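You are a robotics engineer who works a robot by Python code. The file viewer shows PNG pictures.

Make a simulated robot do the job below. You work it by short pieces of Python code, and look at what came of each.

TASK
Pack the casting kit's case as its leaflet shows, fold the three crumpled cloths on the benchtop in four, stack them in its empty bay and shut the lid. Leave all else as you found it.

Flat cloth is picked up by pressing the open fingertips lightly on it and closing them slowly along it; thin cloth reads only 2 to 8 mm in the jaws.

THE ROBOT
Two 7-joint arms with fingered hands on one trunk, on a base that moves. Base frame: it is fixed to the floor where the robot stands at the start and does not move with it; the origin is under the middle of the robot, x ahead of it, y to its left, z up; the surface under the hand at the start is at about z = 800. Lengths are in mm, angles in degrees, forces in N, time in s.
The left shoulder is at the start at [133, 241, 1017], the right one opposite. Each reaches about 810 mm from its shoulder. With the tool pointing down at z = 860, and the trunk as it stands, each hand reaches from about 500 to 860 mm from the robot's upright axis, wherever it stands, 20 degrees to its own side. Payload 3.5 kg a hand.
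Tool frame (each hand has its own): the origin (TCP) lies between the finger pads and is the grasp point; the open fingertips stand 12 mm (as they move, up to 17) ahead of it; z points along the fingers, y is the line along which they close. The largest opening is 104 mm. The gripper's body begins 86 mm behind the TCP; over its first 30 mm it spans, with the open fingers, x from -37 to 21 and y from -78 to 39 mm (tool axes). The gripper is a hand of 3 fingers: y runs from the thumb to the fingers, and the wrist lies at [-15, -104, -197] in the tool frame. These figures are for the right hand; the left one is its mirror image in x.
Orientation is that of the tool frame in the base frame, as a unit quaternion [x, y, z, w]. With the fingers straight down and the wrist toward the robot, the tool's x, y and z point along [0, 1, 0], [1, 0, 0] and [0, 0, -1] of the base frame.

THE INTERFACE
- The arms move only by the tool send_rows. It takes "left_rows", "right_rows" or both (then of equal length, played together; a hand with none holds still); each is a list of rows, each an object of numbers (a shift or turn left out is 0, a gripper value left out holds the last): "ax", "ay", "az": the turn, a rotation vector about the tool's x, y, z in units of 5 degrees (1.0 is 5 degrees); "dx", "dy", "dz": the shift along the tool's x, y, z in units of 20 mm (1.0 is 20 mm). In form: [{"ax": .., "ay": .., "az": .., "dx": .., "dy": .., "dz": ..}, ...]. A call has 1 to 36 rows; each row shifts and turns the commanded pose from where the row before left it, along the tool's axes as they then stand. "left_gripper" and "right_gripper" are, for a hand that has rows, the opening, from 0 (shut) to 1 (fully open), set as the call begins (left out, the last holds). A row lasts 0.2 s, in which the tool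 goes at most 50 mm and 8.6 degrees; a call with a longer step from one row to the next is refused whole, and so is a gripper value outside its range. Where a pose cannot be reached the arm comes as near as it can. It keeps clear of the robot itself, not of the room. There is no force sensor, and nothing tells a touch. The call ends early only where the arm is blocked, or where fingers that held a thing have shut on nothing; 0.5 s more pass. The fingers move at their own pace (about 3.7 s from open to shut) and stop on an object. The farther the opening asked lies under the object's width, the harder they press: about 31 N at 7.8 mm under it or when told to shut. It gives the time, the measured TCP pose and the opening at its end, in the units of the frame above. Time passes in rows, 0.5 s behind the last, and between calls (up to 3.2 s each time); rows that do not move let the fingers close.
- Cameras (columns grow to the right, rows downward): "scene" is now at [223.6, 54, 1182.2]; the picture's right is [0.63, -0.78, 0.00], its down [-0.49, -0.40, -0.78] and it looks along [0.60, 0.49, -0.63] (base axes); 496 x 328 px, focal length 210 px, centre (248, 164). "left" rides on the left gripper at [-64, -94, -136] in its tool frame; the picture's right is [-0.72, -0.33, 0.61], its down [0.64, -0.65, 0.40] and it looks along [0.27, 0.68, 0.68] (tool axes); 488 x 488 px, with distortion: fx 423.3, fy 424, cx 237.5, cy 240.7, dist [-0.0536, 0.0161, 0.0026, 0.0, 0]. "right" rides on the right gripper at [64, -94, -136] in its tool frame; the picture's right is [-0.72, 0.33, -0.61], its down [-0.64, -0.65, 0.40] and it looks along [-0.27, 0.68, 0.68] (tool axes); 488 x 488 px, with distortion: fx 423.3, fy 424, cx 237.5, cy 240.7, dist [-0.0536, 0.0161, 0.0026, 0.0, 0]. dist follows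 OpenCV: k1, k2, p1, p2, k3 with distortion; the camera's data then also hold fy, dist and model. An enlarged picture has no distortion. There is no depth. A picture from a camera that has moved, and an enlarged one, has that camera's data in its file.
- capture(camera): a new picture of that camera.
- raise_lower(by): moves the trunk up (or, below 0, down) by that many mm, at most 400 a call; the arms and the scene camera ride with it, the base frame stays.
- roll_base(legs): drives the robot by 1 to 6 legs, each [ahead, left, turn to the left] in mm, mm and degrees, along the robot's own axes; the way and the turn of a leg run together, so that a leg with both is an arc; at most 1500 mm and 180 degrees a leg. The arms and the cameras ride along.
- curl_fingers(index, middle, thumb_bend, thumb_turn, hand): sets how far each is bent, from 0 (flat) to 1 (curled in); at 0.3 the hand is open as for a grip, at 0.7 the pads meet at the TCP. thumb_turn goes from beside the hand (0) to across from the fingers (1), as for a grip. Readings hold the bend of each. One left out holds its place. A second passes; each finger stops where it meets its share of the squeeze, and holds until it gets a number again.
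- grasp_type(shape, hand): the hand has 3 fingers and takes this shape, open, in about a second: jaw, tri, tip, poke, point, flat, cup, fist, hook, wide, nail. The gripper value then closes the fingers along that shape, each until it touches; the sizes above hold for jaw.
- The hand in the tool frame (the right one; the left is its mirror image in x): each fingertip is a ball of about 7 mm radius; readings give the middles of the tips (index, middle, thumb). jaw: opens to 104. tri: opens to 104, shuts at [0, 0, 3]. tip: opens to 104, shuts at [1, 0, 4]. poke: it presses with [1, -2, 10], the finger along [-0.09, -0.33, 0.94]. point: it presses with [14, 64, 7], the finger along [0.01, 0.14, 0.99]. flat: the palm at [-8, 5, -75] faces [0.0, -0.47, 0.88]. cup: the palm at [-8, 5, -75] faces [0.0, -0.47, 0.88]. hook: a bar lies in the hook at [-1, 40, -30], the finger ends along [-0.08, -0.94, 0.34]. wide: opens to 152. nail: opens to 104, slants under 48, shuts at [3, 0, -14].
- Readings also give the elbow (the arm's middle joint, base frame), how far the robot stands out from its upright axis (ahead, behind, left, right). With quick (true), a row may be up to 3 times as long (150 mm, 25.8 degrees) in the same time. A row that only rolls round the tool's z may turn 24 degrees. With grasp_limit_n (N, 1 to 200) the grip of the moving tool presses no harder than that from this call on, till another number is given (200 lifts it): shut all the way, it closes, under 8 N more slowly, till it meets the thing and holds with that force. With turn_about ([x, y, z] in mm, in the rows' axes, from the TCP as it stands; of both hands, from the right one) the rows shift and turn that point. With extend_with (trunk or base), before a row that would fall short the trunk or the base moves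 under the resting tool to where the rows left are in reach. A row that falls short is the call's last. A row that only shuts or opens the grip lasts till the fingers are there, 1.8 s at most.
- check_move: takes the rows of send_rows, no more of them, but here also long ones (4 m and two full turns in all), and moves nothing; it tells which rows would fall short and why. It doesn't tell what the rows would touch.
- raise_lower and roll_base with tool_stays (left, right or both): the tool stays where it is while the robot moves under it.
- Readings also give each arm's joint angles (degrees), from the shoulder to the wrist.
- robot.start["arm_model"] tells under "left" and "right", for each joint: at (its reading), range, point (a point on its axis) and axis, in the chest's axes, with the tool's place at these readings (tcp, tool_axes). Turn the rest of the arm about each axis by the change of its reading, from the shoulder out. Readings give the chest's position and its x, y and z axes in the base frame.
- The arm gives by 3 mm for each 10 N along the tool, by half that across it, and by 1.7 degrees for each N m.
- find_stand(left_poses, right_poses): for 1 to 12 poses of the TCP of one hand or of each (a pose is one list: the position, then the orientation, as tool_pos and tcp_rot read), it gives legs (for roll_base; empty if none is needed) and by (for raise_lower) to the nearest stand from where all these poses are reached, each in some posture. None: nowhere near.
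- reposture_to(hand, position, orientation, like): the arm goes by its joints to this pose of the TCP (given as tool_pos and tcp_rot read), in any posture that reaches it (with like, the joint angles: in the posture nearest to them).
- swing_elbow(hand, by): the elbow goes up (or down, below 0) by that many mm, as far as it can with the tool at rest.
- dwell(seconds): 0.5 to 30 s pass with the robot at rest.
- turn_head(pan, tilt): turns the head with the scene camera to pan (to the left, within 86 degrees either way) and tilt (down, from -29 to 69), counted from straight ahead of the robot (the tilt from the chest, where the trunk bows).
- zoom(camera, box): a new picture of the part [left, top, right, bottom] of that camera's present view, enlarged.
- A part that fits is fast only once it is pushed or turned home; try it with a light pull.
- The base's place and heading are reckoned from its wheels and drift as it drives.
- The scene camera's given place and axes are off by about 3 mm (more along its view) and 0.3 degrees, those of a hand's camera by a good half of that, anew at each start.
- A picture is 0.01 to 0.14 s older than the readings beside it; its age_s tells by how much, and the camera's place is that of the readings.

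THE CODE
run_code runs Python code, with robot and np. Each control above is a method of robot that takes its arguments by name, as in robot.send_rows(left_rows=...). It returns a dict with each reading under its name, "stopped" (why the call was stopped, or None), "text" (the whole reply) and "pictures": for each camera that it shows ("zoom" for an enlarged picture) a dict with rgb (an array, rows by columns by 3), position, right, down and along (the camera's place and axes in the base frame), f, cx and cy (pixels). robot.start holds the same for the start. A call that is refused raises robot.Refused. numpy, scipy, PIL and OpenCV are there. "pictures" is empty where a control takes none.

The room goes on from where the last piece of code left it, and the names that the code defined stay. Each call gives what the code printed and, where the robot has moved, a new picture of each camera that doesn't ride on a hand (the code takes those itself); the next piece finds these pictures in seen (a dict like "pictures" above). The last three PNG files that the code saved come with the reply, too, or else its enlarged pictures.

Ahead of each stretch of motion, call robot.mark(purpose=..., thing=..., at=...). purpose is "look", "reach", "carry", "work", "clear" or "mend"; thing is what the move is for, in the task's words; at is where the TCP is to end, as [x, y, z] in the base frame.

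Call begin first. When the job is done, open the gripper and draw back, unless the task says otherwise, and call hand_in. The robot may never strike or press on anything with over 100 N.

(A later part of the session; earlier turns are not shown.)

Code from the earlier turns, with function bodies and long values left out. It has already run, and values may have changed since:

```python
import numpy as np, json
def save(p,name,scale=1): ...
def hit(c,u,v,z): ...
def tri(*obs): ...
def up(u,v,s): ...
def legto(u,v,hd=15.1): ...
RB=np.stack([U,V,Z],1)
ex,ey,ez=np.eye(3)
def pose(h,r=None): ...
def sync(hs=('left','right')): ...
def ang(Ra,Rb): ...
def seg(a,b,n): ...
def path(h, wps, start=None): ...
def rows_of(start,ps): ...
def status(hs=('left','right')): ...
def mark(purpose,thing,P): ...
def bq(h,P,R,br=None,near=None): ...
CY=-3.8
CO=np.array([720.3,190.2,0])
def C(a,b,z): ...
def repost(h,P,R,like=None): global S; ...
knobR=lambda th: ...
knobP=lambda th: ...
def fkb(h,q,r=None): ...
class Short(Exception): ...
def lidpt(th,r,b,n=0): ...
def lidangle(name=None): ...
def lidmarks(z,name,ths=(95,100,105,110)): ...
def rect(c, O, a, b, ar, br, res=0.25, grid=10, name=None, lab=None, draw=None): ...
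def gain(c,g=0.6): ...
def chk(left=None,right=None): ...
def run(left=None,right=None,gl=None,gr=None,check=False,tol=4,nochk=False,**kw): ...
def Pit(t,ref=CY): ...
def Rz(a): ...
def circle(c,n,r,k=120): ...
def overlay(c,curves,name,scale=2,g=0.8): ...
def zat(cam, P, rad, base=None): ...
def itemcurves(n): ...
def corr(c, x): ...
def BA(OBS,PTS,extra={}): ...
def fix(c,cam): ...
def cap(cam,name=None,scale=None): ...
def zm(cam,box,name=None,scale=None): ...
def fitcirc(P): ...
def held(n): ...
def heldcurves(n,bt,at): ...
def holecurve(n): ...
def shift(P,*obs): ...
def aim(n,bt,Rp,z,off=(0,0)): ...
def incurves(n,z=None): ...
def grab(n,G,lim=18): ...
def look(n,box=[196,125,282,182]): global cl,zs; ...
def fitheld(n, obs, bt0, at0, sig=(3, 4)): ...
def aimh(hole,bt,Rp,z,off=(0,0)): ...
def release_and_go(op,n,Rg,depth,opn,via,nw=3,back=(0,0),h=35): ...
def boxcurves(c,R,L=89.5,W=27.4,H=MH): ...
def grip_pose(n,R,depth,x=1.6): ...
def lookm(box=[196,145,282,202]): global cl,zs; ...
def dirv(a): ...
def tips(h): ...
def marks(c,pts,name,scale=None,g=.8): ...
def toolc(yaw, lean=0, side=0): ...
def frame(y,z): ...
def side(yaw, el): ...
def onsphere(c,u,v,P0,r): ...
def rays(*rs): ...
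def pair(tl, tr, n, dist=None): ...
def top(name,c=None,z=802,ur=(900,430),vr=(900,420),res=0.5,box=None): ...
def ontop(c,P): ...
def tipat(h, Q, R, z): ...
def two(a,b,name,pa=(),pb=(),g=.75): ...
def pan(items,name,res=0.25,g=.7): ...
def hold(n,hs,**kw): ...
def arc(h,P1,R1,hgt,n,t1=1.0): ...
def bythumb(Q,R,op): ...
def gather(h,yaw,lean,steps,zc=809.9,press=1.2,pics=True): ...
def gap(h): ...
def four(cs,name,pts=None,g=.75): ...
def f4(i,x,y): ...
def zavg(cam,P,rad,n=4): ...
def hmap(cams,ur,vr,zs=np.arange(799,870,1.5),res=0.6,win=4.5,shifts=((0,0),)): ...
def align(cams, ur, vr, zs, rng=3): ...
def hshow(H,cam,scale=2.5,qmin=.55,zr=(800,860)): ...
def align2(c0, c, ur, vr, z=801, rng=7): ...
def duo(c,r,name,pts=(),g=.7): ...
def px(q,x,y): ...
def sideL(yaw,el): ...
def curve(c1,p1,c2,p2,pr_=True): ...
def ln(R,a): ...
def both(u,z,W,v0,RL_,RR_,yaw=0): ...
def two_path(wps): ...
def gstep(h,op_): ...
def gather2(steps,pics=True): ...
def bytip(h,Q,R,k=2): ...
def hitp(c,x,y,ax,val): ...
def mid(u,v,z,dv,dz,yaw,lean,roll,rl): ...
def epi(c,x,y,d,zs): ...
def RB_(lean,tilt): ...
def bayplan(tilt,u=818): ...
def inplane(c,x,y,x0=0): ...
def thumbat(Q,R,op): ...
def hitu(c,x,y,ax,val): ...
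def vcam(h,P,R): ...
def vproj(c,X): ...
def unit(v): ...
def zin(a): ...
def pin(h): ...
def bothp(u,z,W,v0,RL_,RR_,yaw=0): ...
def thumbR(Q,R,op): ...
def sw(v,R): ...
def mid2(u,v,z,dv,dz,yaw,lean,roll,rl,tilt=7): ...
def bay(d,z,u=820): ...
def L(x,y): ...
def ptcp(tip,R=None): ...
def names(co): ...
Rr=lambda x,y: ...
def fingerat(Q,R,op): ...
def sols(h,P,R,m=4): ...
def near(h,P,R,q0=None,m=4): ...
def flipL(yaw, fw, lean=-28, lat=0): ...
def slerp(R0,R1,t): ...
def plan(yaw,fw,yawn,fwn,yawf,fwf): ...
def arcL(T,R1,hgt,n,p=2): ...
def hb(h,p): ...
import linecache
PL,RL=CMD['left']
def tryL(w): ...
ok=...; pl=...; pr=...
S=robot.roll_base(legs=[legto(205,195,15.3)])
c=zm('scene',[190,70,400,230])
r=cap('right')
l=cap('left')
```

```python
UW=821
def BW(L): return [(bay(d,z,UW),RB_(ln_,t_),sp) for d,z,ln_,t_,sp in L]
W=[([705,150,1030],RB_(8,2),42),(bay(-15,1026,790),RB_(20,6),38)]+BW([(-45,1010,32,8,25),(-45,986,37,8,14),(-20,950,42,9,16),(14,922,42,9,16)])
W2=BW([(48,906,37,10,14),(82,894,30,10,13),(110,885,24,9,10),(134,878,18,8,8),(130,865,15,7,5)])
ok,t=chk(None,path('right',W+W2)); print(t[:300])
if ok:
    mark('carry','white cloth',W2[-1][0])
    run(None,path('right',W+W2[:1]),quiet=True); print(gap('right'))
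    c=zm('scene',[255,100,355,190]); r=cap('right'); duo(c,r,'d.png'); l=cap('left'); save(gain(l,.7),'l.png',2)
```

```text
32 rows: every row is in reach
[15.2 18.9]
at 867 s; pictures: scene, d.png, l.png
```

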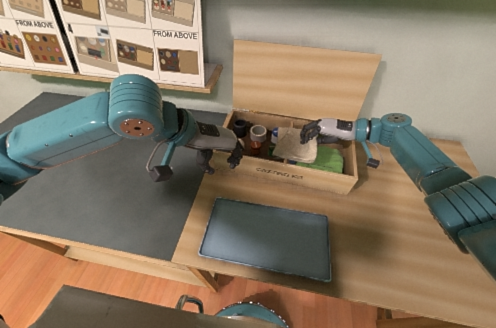

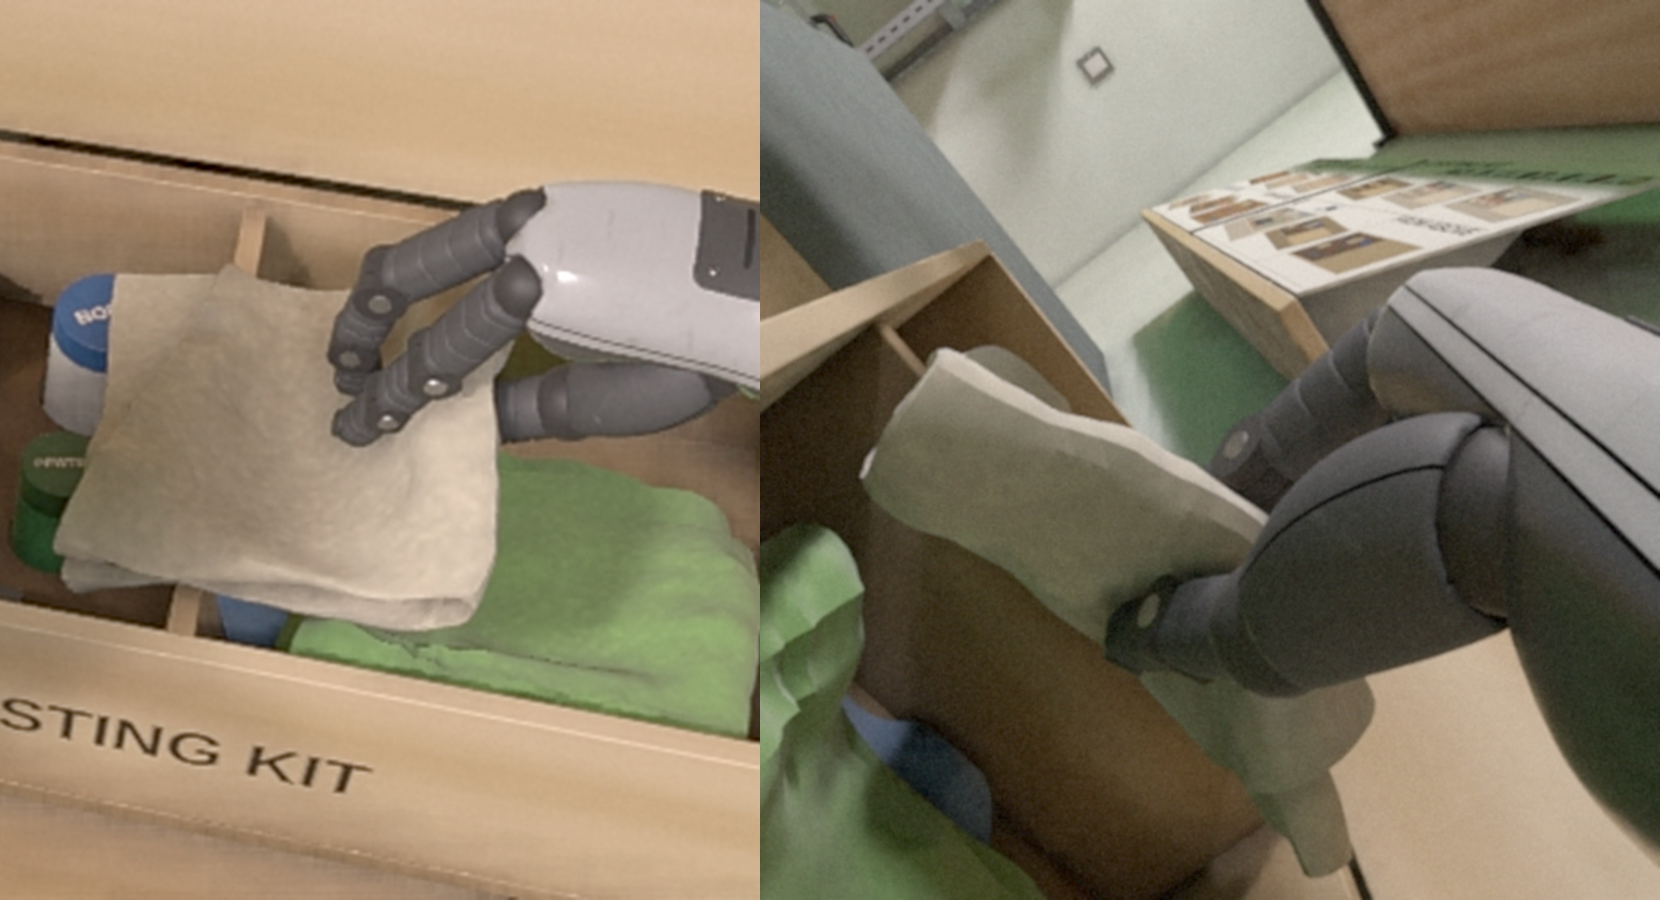

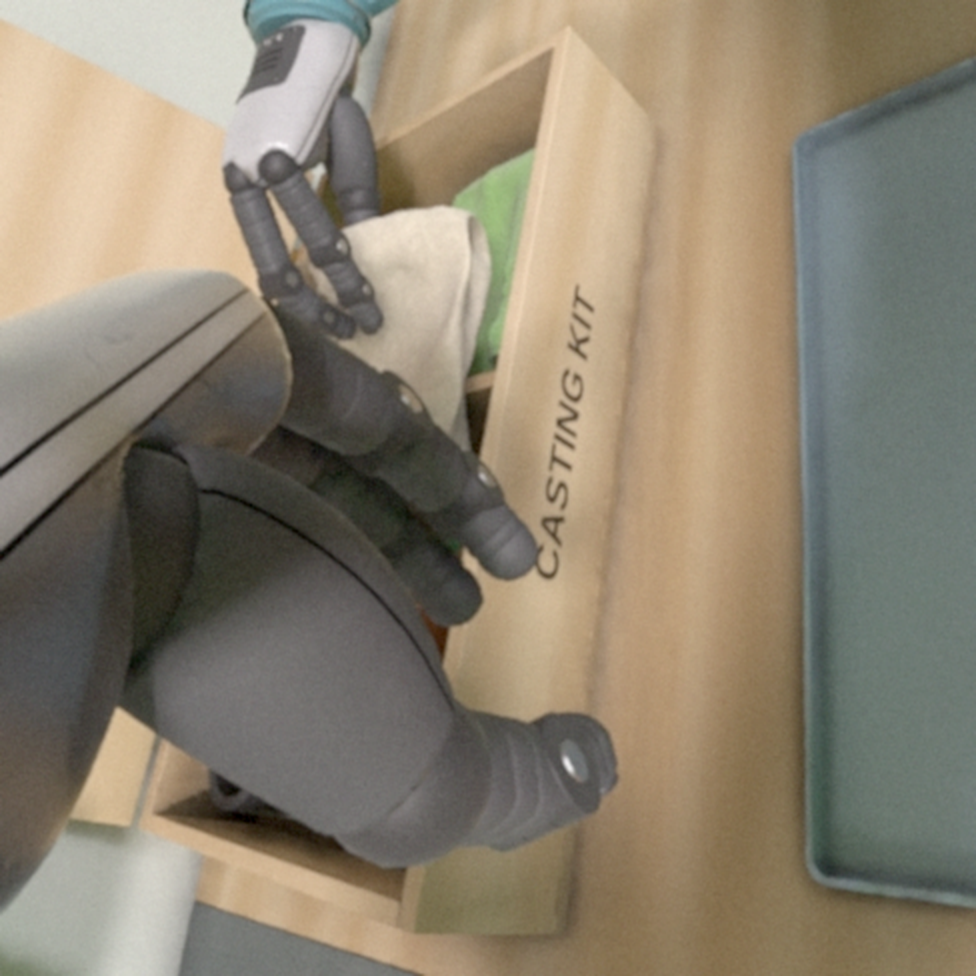

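```python
for nm,xy in dict(near_left=(55,552),lower_near_left=(68,590),far_left=(113,275),far_mid=(235,266),near_mid=(180,585)).items(): print(nm,[hit(*px(c,*xy),z).round(0) for z in (875,885,895)])
print('M',tri(px(c,478,600),(l,*up(468,212,2))))
print('M low',tri(px(c,400,628),(l,*up(490,270,2))))
print('inner fold far',[hit(*px(r,1325,873),z).round(0) for z in (870,885,900)])
print('green ridge',[hit(*px(c,300,620),z).round(0) for z in (835,848)],'green right',[hit(*px(c,755,560),z).round(0) for z in (825,835)])
status(['right'])
```

```text
near_left [array([766., 219., 875.]), array([757., 219., 885.]), array([749., 219., 895.])]
lower_near_left [array([751., 213., 875.]), array([743., 214., 885.]), array([735., 214., 895.])]
far_left [array([895., 211., 875.]), array([883., 211., 885.]), array([872., 212., 895.])]
far_mid [array([906., 170., 875.]), array([895., 171., 885.]), array([883., 172., 895.])]
near_mid [array([759., 180., 875.]), array([751., 181., 885.]), array([742., 182., 895.])]
M (array([740.09,  98.96, 907.85]), [0.4, 0.4])
M low (array([745.3 , 115.7 , 884.43]), [0.0, 0.0])
inner fold far [array([965., 161., 870.]), array([917., 124., 885.]), array([870.,  87., 900.])]
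green ridge [array([785., 137., 835.]), array([774., 139., 848.])] green right [array([844., -16., 825.]), array([835., -11., 835.])]
right at [817.3 124.  906.1] err [-0.3  1.2  0.1] 0.1 open 0.0 q [65, 14, -44, 28, 122, -72, -109]
at 867 s; pictures: none, as the robot has not moved
```

```python
W3=BW([(76,887,32,10,12),(98,871,27,9,9),(118,865,20,8,7),(129,864,16,7,6)])
pr=path('right',W3); ok,t=chk(None,pr); print(t[:300])
print([ (P+R@np.array([64,-94,-136.])).round(0)[2] for P,R in pr])
if ok:
    mark('carry','white cloth',W3[-1][0])
    run(None,pr,quiet=True); print(gap('right')); status(['right'])
    c=zm('scene',[270,105,370,195]); r=cap('right'); duo(c,r,'d.png'); l=cap('left'); save(gain(l,.7),'l.png',2)
    rect(gain(c,.7),[0,0,845],ey,ex,(200,-50),(950,700),res=0.25,grid=10,lab=20,name='t.png')
```

```text
12 rows: every row is in reach
[np.float64(944.0), np.float64(942.0), np.float64(940.0), np.float64(940.0), np.float64(940.0), np.float64(939.0), np.float64(939.0), np.float64(943.0), np.float64(947.0), np.float64(951.0), np.float64(956.0), np.float64(960.0)]
[15.2 18.9]
right at [811.8  43.6 864.6] err [-0.2  1.7  0.6] 0.4 open 0.0 q [66, 23, -58, 37, 113, -67, -96]
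at 870 s; pictures: scene, d.png, l.png, t.png
```

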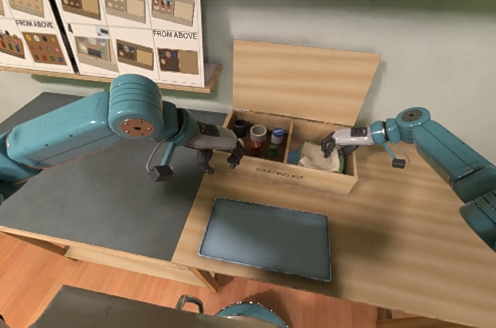

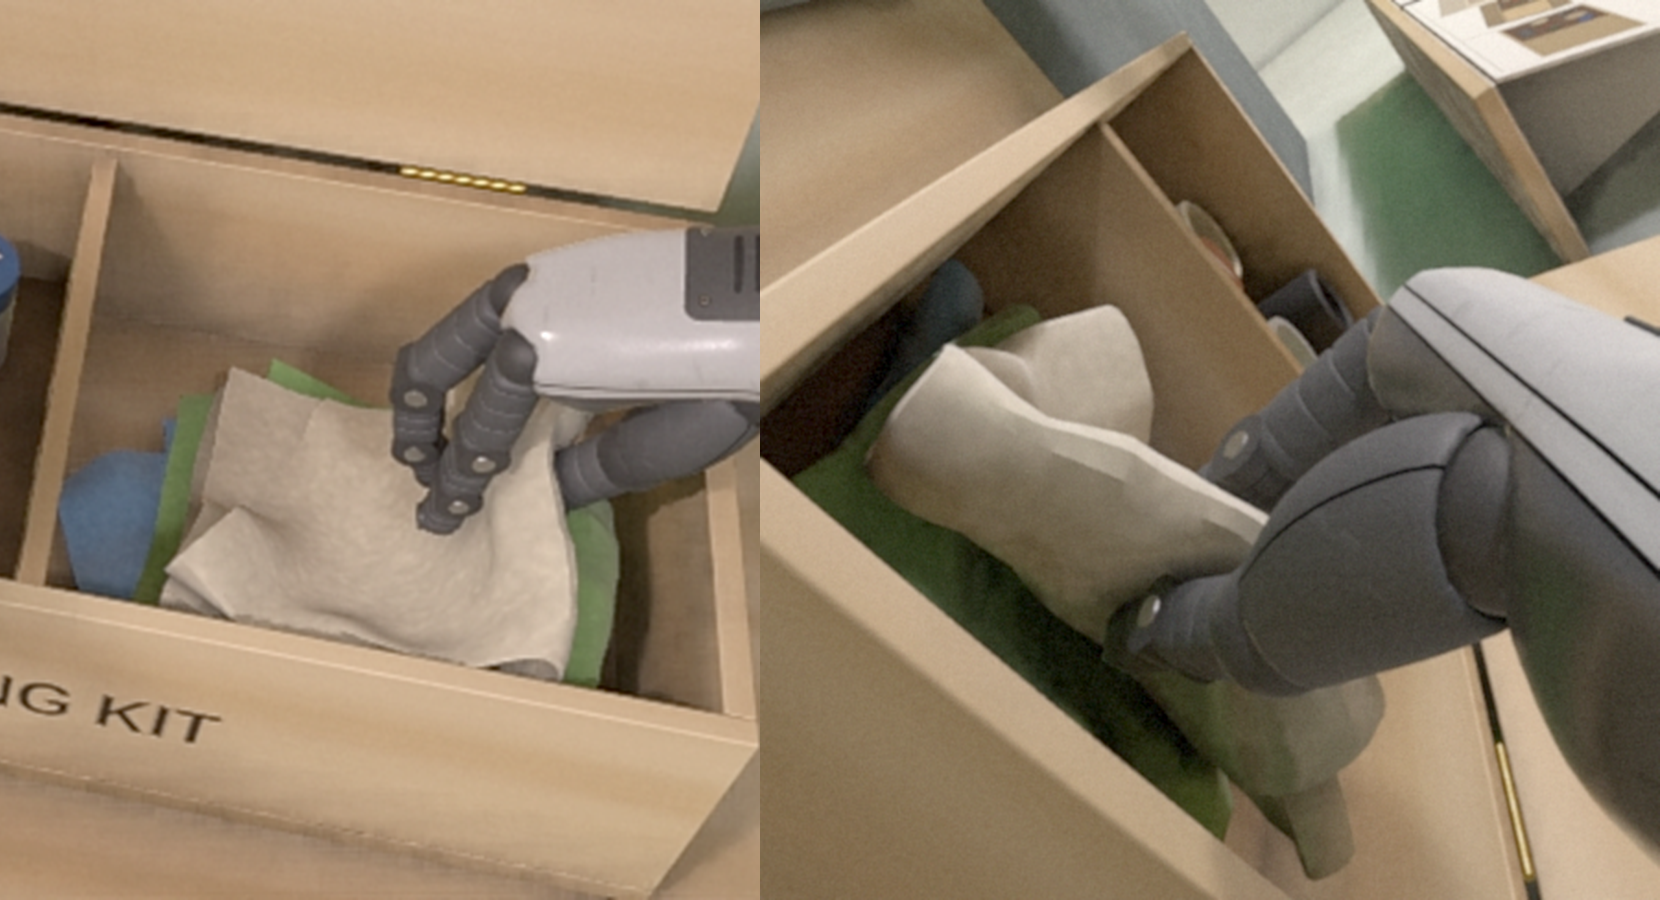

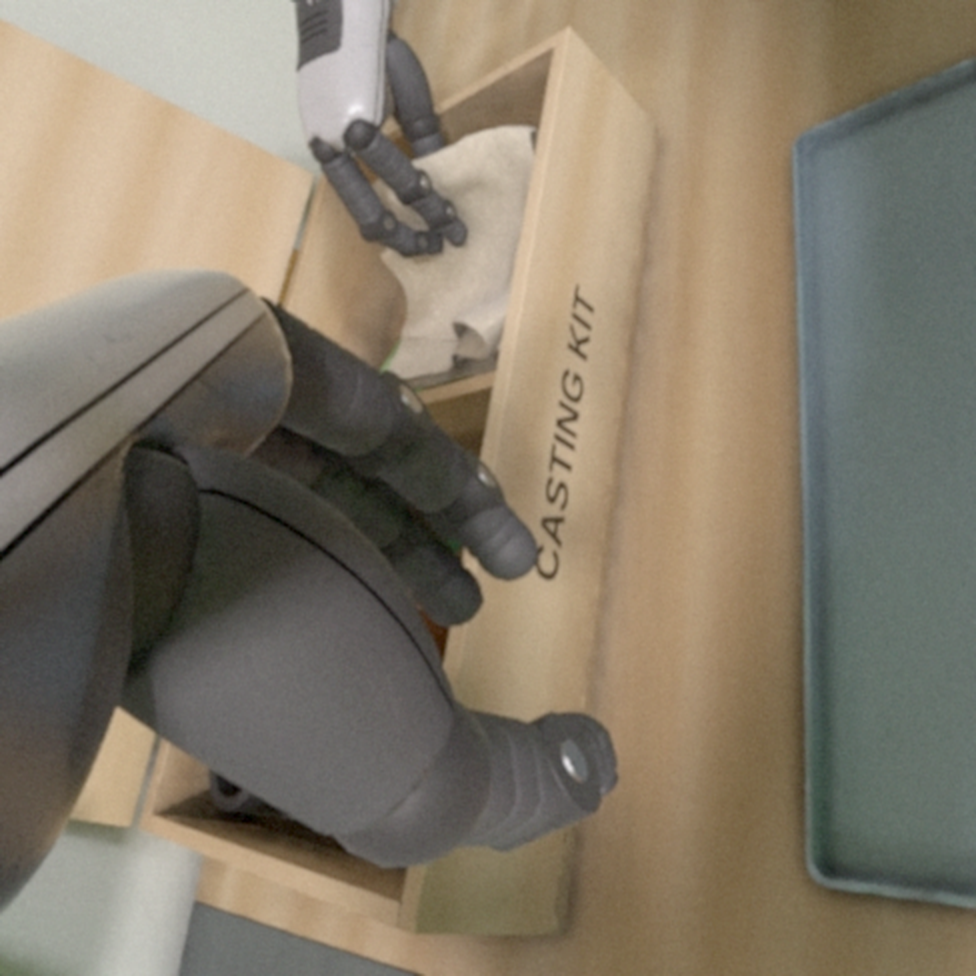

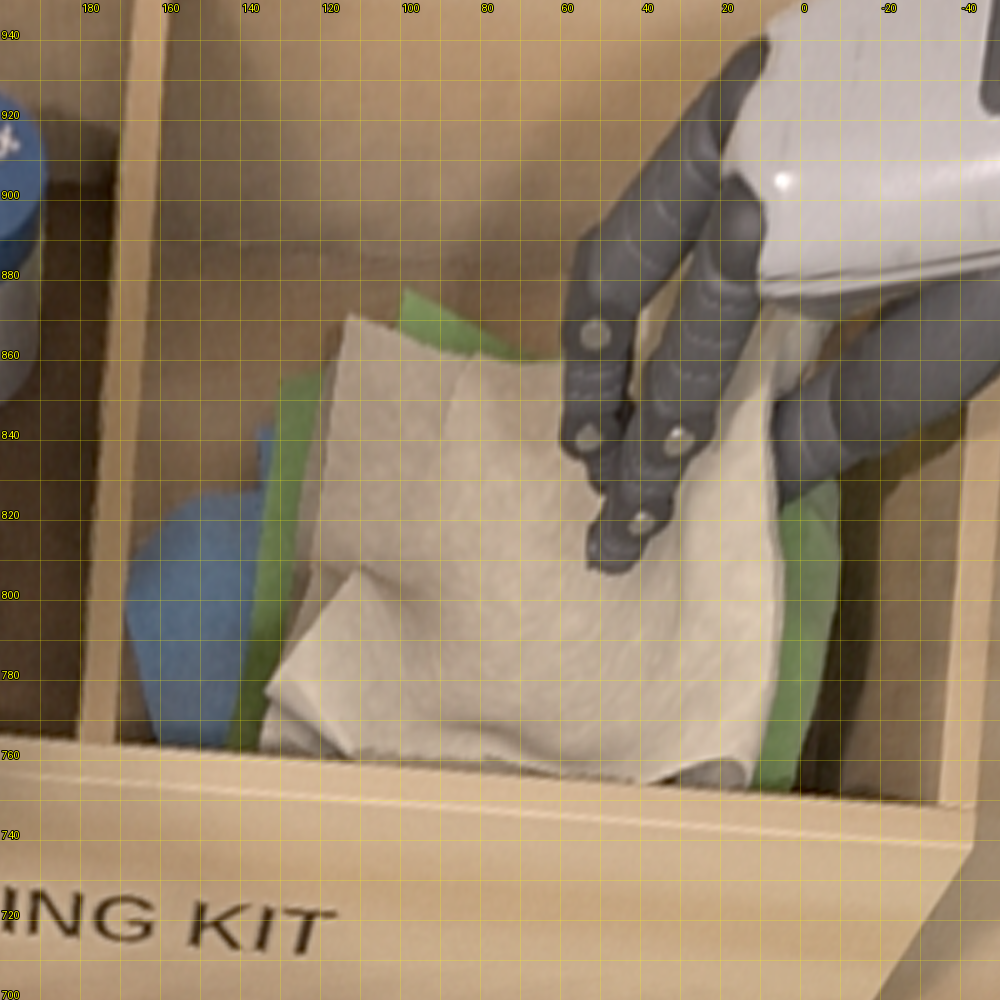

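```python
W=[(bay(d,z,UW),RB_(ln_,7),sp,n) for d,z,ln_,sp,n in [(125,868,14,10,3),(137,887,14,14,1),(153,906,14,15,1),(158,938,12,32,1)]]+[(bay(150,1010,795),RB_(0,6),40,1)]
pr=path('right',W); ok,t=chk(None,pr); print(t[:200])
if ok:
    mark('clear','white cloth',W[-1][0])
    run(None,pr,gr=24,quiet=True); status()
    c=zm('scene',[275,115,365,190]); r=cap('right'); duo(c,r,'d.png')
    rect(gain(c,.7),[0,0,845],ey,ex,(200,-50),(950,700),res=0.25,grid=10,lab=20,name='t.png')
    lz=zat('left',bay(80,845),120); save(gain(lz,.7),'l.png',2)
print(CO,CY)
```

```text
11 rows: every row is in reach
left at [616.4 329.5 990.6] err [-0.1  1.8 -0.2] 0.1 open 35.5 q [61, 50, -57, 131, 61, -73, 15]
right at [ 783.5   22.4 1010.1] err [-1.1  1.4  0.1] 0.2 open 25.7 q [82, 37, -66, 71, 101, -74, -57]
[720.3 190.2   0. ] -3.8
at 873 s; pictures: scene, d.png, t.png, l.png
```

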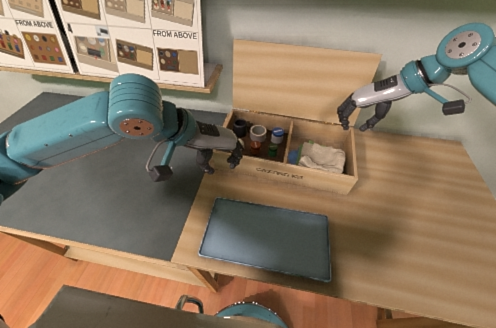

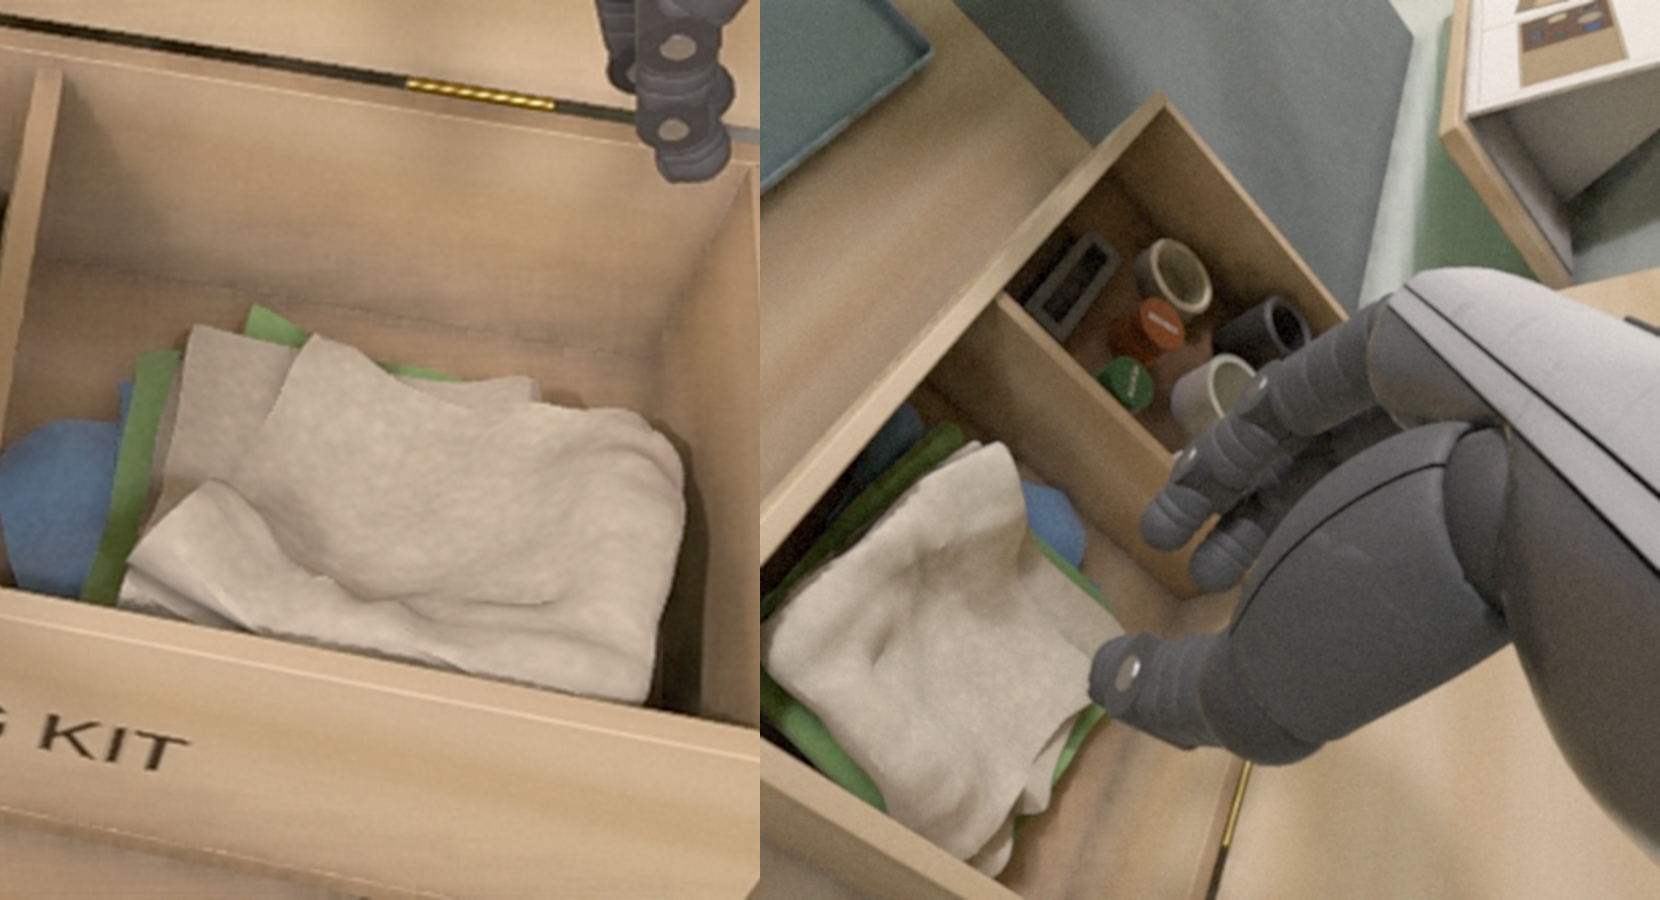

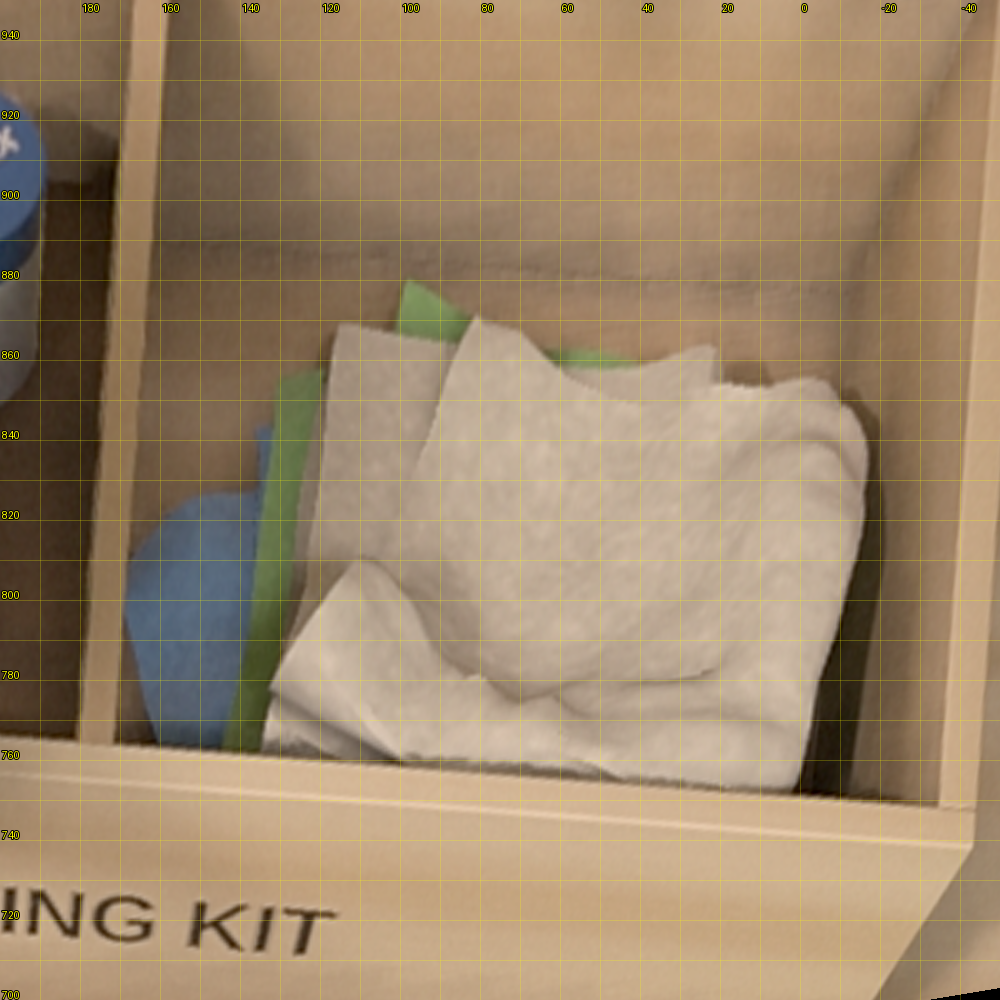

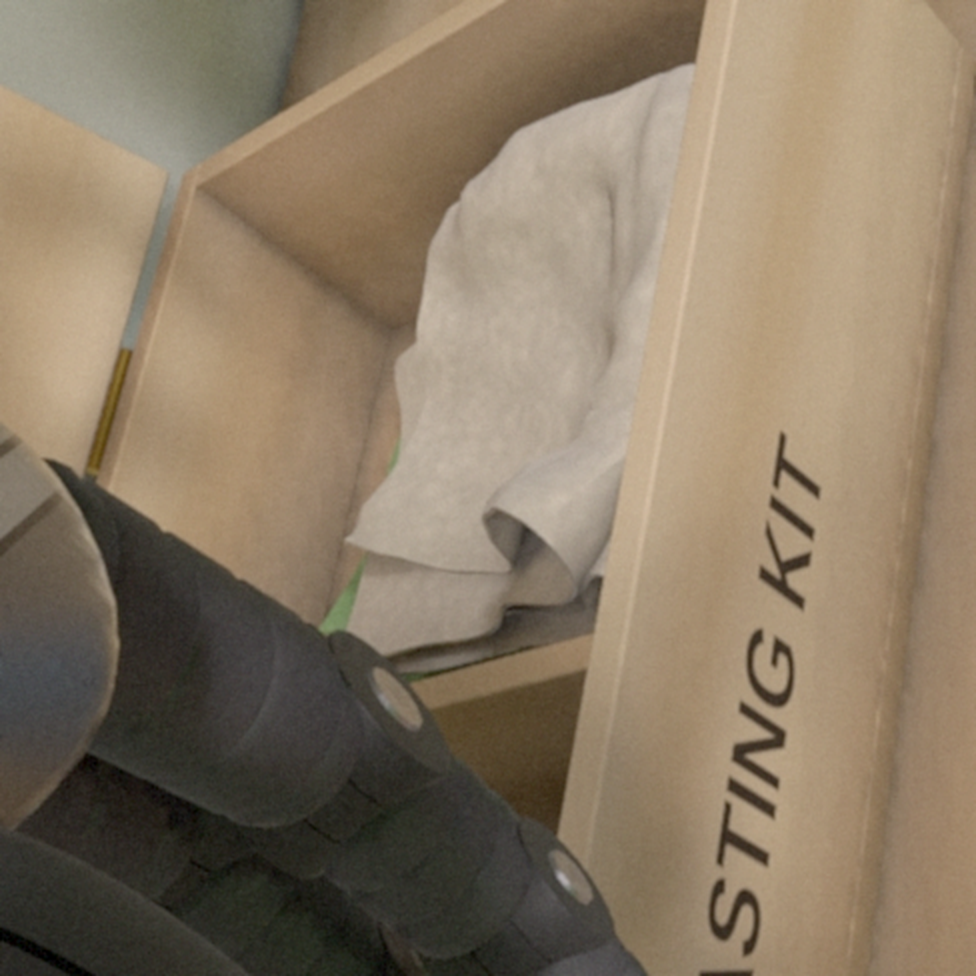

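```python
def L(x,y): return (lz,*up(x,y,2))
print('peak',tri(px(c,210,480),L(486,512)))
print('near end',tri(px(c,128,560),L(578,592)), tri(px(c,128,560),px(r,1000,443)))
print('L1 corner',tri(px(c,315,334),L(346,540)))
print('L2 corner',[hit(*px(c,193,326),z).round(0) for z in (815,825,835)])
print('bump',tri(px(c,530,378),L(398,358)))
print('lower near',tri(px(c,120,603),px(r,975,441)))
print('M',tri(px(c,650,690),px(r,770,650)))
rz=zat('right',bay(100,845,800),110); cz=zm('scene',[285,135,355,185]); duo(cz,rz,'d.png',g=.6)
```

```text
peak (array([793.11, 114.72, 863.92]), [0.1, 0.1])
near end (array([777.02, 132.56, 846.7 ]), [0.1, 0.1]) (array([774.28, 134.82, 853.87]), [2.9, 2.9])
L1 corner (array([876.  ,  79.98, 840.15]), [0.3, 0.3])
L2 corner [array([898., 110., 815.]), array([888., 112., 825.]), array([878., 114., 835.])]
bump (array([871.56,  18.75, 836.69]), [0.1, 0.1])
lower near (array([767.2 , 134.83, 843.77]), [2.6, 2.6])
M (array([740.46,  10.28, 867.99]), [1.6, 1.6])
at 873 s; pictures: d.png
```

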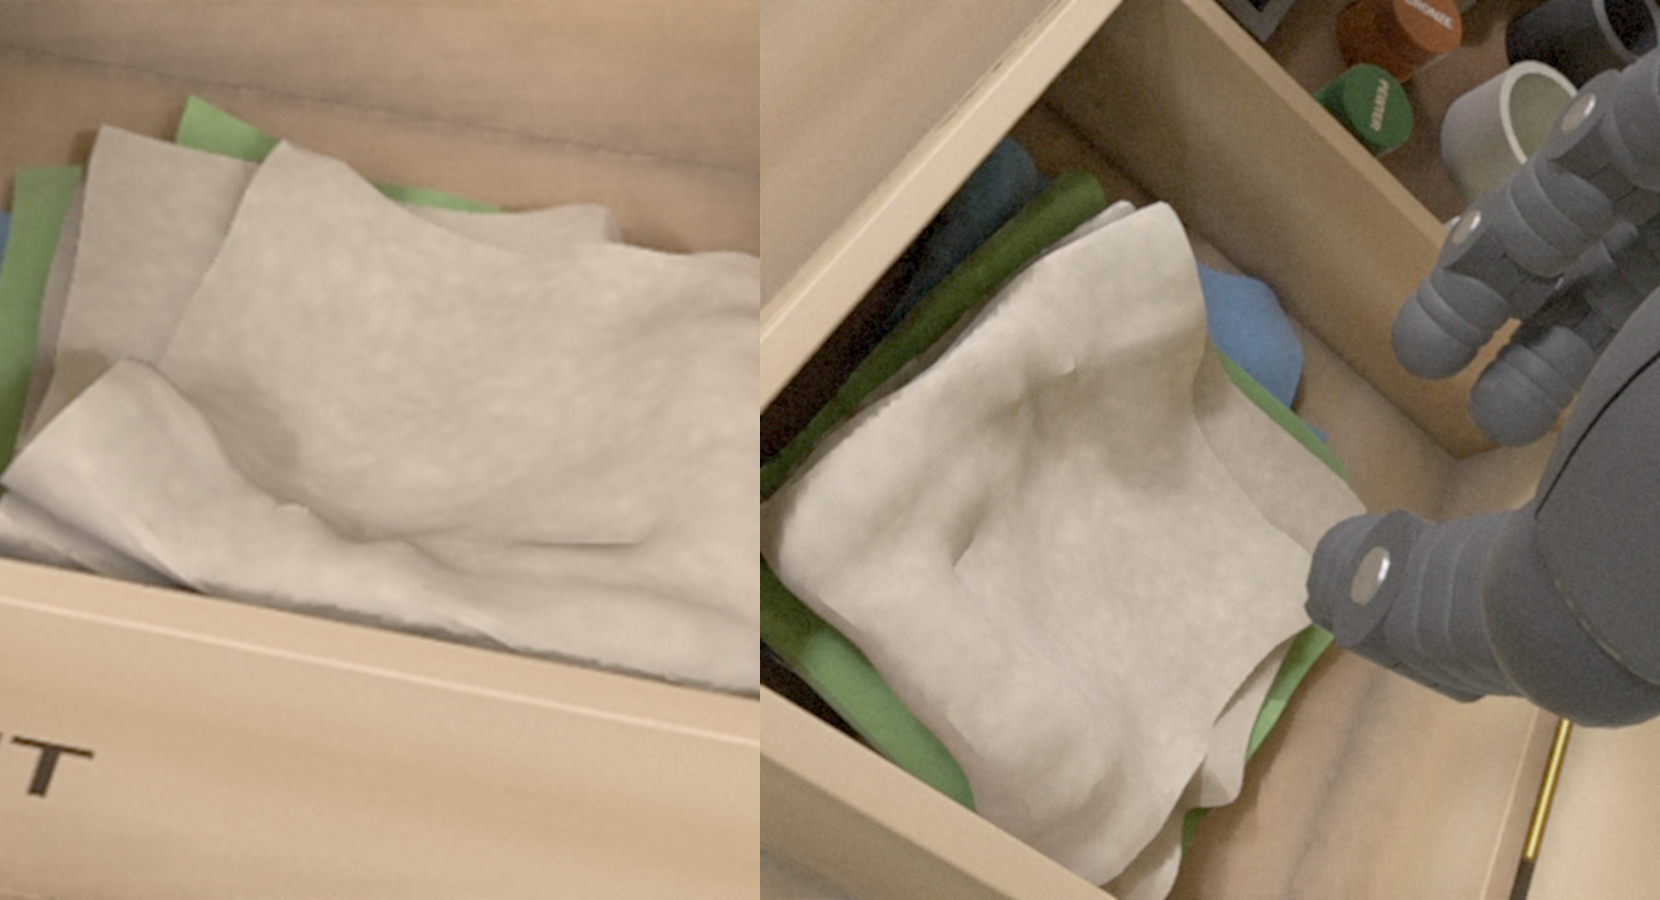

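```python
cz=zm('scene',[228,110,308,165],'c.png',2.5)
rz=zat('right',[830,270,840],130); save(gain(rz,.55),'r.png',2)
ks=sorted([k for k in linecache.cache if k.startswith('code')],key=lambda k:int(k[4:]))
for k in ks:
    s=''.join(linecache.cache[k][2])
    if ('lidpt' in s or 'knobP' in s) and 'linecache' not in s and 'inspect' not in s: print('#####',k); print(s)
```

```text
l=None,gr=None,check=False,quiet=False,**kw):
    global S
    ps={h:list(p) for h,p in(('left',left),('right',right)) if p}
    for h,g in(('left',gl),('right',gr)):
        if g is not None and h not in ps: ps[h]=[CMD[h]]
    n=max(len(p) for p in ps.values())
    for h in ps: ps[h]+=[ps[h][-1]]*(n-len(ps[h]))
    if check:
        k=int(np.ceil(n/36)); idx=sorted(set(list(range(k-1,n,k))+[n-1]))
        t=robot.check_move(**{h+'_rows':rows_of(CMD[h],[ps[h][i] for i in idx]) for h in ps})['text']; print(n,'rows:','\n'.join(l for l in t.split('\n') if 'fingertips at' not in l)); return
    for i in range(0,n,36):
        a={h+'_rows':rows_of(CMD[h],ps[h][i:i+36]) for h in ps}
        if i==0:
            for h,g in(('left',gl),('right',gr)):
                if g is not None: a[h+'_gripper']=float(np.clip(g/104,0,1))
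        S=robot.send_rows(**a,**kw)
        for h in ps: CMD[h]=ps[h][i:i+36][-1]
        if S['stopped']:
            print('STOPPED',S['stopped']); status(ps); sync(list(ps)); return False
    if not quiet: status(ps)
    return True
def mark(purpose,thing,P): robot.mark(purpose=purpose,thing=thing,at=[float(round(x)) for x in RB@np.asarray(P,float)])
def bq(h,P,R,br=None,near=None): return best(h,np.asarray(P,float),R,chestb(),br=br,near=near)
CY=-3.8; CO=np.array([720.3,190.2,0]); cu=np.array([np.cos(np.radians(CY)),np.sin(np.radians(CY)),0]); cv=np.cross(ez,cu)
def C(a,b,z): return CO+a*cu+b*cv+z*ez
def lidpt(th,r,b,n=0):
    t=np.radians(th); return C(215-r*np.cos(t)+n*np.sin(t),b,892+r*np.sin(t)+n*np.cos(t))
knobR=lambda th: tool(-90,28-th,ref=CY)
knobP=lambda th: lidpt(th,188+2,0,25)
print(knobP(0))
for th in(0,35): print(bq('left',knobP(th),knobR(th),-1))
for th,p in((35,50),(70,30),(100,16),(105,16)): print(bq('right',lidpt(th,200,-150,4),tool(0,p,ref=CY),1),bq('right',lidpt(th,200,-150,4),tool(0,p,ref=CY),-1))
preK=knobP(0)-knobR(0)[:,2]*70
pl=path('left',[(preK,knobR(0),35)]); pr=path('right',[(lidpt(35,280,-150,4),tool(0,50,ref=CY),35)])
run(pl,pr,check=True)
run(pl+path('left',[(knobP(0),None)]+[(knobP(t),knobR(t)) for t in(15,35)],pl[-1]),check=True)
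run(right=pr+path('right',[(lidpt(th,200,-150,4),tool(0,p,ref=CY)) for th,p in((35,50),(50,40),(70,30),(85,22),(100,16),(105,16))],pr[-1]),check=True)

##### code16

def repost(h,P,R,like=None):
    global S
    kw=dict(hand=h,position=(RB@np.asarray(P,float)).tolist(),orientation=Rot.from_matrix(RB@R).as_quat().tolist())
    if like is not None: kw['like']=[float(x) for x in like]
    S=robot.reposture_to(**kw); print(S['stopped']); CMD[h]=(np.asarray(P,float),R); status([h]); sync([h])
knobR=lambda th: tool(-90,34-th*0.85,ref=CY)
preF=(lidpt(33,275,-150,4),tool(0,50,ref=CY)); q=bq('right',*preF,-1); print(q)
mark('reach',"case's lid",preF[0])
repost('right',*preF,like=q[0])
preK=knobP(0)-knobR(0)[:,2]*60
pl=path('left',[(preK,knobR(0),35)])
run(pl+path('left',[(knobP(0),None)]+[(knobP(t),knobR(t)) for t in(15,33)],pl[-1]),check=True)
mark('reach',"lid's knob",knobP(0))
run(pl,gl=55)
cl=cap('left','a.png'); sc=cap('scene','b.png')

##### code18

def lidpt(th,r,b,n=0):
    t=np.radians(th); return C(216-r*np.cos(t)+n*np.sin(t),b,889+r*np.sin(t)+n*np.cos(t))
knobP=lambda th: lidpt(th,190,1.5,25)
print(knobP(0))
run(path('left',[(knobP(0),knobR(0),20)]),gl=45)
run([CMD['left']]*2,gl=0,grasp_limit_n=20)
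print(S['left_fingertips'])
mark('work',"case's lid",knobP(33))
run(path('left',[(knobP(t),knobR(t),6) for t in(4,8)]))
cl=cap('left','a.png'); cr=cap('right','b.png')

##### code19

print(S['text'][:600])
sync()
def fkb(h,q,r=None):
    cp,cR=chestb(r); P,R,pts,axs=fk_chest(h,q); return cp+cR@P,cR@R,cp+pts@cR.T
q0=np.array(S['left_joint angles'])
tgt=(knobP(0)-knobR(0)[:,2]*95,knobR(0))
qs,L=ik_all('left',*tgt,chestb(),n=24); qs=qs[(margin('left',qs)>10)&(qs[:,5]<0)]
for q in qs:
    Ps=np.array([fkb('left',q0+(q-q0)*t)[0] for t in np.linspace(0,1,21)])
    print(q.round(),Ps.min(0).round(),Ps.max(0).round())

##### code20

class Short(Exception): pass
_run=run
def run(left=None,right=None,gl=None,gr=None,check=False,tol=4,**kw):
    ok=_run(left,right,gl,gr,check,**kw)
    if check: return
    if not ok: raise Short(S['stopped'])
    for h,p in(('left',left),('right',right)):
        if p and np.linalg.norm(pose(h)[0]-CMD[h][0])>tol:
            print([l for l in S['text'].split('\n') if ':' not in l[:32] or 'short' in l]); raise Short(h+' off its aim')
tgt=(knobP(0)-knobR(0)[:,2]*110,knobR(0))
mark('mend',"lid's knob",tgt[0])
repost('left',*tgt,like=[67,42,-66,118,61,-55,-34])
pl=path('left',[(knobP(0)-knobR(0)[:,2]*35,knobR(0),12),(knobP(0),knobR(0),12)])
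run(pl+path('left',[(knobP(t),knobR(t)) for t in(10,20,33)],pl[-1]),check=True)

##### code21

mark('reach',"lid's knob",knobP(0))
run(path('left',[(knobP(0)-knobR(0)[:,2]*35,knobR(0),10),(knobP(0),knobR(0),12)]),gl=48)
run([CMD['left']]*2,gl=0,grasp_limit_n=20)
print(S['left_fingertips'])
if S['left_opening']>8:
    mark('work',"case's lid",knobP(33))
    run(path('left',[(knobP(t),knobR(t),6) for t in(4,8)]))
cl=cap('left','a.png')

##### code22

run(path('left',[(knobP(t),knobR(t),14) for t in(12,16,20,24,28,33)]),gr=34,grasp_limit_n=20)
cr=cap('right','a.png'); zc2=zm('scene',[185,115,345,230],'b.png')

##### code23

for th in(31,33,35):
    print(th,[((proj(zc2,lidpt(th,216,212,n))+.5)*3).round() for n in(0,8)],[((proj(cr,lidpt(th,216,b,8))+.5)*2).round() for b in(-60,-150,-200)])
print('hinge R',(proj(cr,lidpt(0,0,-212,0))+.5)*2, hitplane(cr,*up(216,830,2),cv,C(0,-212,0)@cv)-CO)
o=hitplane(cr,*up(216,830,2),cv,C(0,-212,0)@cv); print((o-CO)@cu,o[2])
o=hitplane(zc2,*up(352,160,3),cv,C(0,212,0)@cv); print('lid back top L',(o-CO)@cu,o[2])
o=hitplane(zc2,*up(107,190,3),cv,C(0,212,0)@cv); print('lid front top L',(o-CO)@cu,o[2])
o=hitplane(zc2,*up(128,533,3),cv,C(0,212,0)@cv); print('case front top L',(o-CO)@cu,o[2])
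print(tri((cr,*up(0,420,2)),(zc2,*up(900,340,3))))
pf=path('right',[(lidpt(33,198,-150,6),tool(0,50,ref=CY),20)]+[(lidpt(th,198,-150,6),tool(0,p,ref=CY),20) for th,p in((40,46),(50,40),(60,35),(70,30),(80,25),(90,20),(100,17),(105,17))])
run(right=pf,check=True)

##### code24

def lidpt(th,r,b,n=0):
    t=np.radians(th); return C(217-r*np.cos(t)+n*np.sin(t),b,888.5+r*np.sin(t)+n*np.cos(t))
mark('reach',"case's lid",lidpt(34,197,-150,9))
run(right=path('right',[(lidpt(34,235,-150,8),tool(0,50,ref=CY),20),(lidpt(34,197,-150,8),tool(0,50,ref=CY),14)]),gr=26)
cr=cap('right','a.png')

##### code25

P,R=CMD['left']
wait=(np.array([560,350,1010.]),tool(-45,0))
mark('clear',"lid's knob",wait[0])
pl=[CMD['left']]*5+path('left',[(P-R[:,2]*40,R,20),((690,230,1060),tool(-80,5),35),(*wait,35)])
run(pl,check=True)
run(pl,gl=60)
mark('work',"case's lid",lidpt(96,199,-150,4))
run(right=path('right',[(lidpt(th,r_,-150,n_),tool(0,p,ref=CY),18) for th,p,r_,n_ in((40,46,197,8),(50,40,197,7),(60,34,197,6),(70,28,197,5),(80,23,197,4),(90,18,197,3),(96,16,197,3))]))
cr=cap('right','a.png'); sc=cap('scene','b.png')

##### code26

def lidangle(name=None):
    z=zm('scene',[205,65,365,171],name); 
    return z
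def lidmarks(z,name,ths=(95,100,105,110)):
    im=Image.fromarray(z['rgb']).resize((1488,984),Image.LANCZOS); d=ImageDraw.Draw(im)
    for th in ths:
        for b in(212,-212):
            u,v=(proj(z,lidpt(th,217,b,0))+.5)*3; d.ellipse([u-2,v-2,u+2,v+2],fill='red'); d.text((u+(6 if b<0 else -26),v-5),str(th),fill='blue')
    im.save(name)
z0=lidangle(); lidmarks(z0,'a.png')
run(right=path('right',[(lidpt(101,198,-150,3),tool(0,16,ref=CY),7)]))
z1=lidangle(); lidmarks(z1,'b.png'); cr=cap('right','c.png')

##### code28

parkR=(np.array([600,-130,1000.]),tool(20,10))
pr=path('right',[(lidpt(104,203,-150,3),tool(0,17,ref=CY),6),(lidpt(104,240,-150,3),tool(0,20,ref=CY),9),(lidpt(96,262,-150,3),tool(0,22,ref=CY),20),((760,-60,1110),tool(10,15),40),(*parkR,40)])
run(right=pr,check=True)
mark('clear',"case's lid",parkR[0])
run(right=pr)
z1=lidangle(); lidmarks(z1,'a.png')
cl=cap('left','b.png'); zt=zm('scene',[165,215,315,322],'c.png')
at 873 s; pictures: c.png, r.png
```

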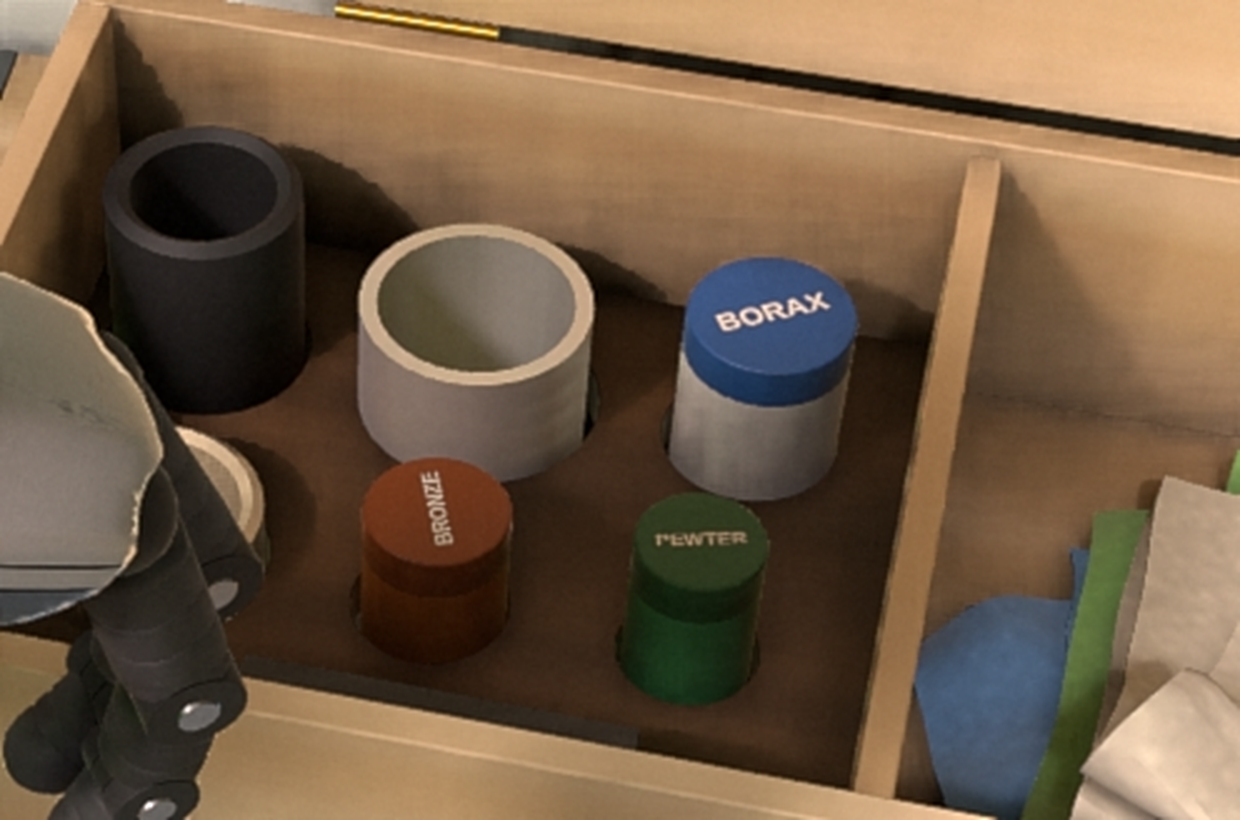

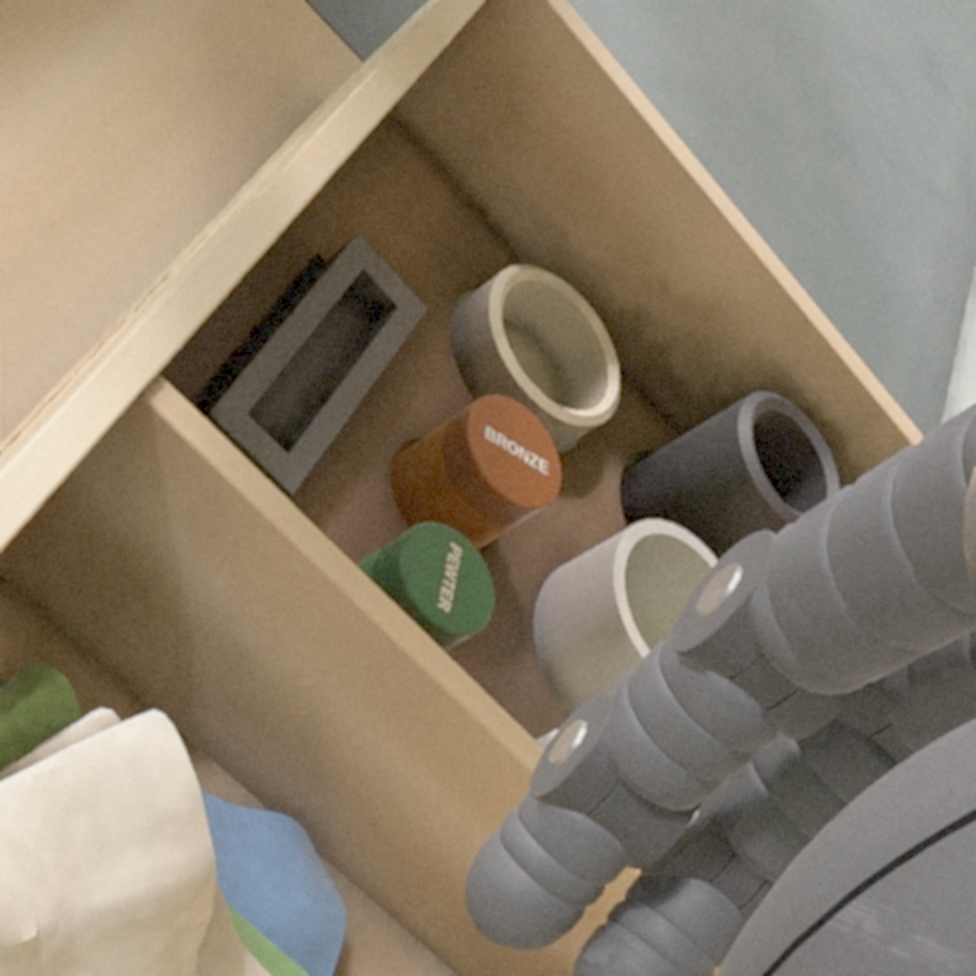

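```python
zl=zm('scene',[205,25,405,205]); save(gain(zl,.8),'a.png',3)
print(zl['rgb'].shape)
l=cap('left'); save(gain(l,.7),'l.png',2)
print(S['right_elbow'] if 'right_elbow' in S else [k for k in S.keys()])
```

```text
(328, 496, 3)
[547.0, -54.0, 1167.0]
at 873 s; pictures: a.png, l.png
```

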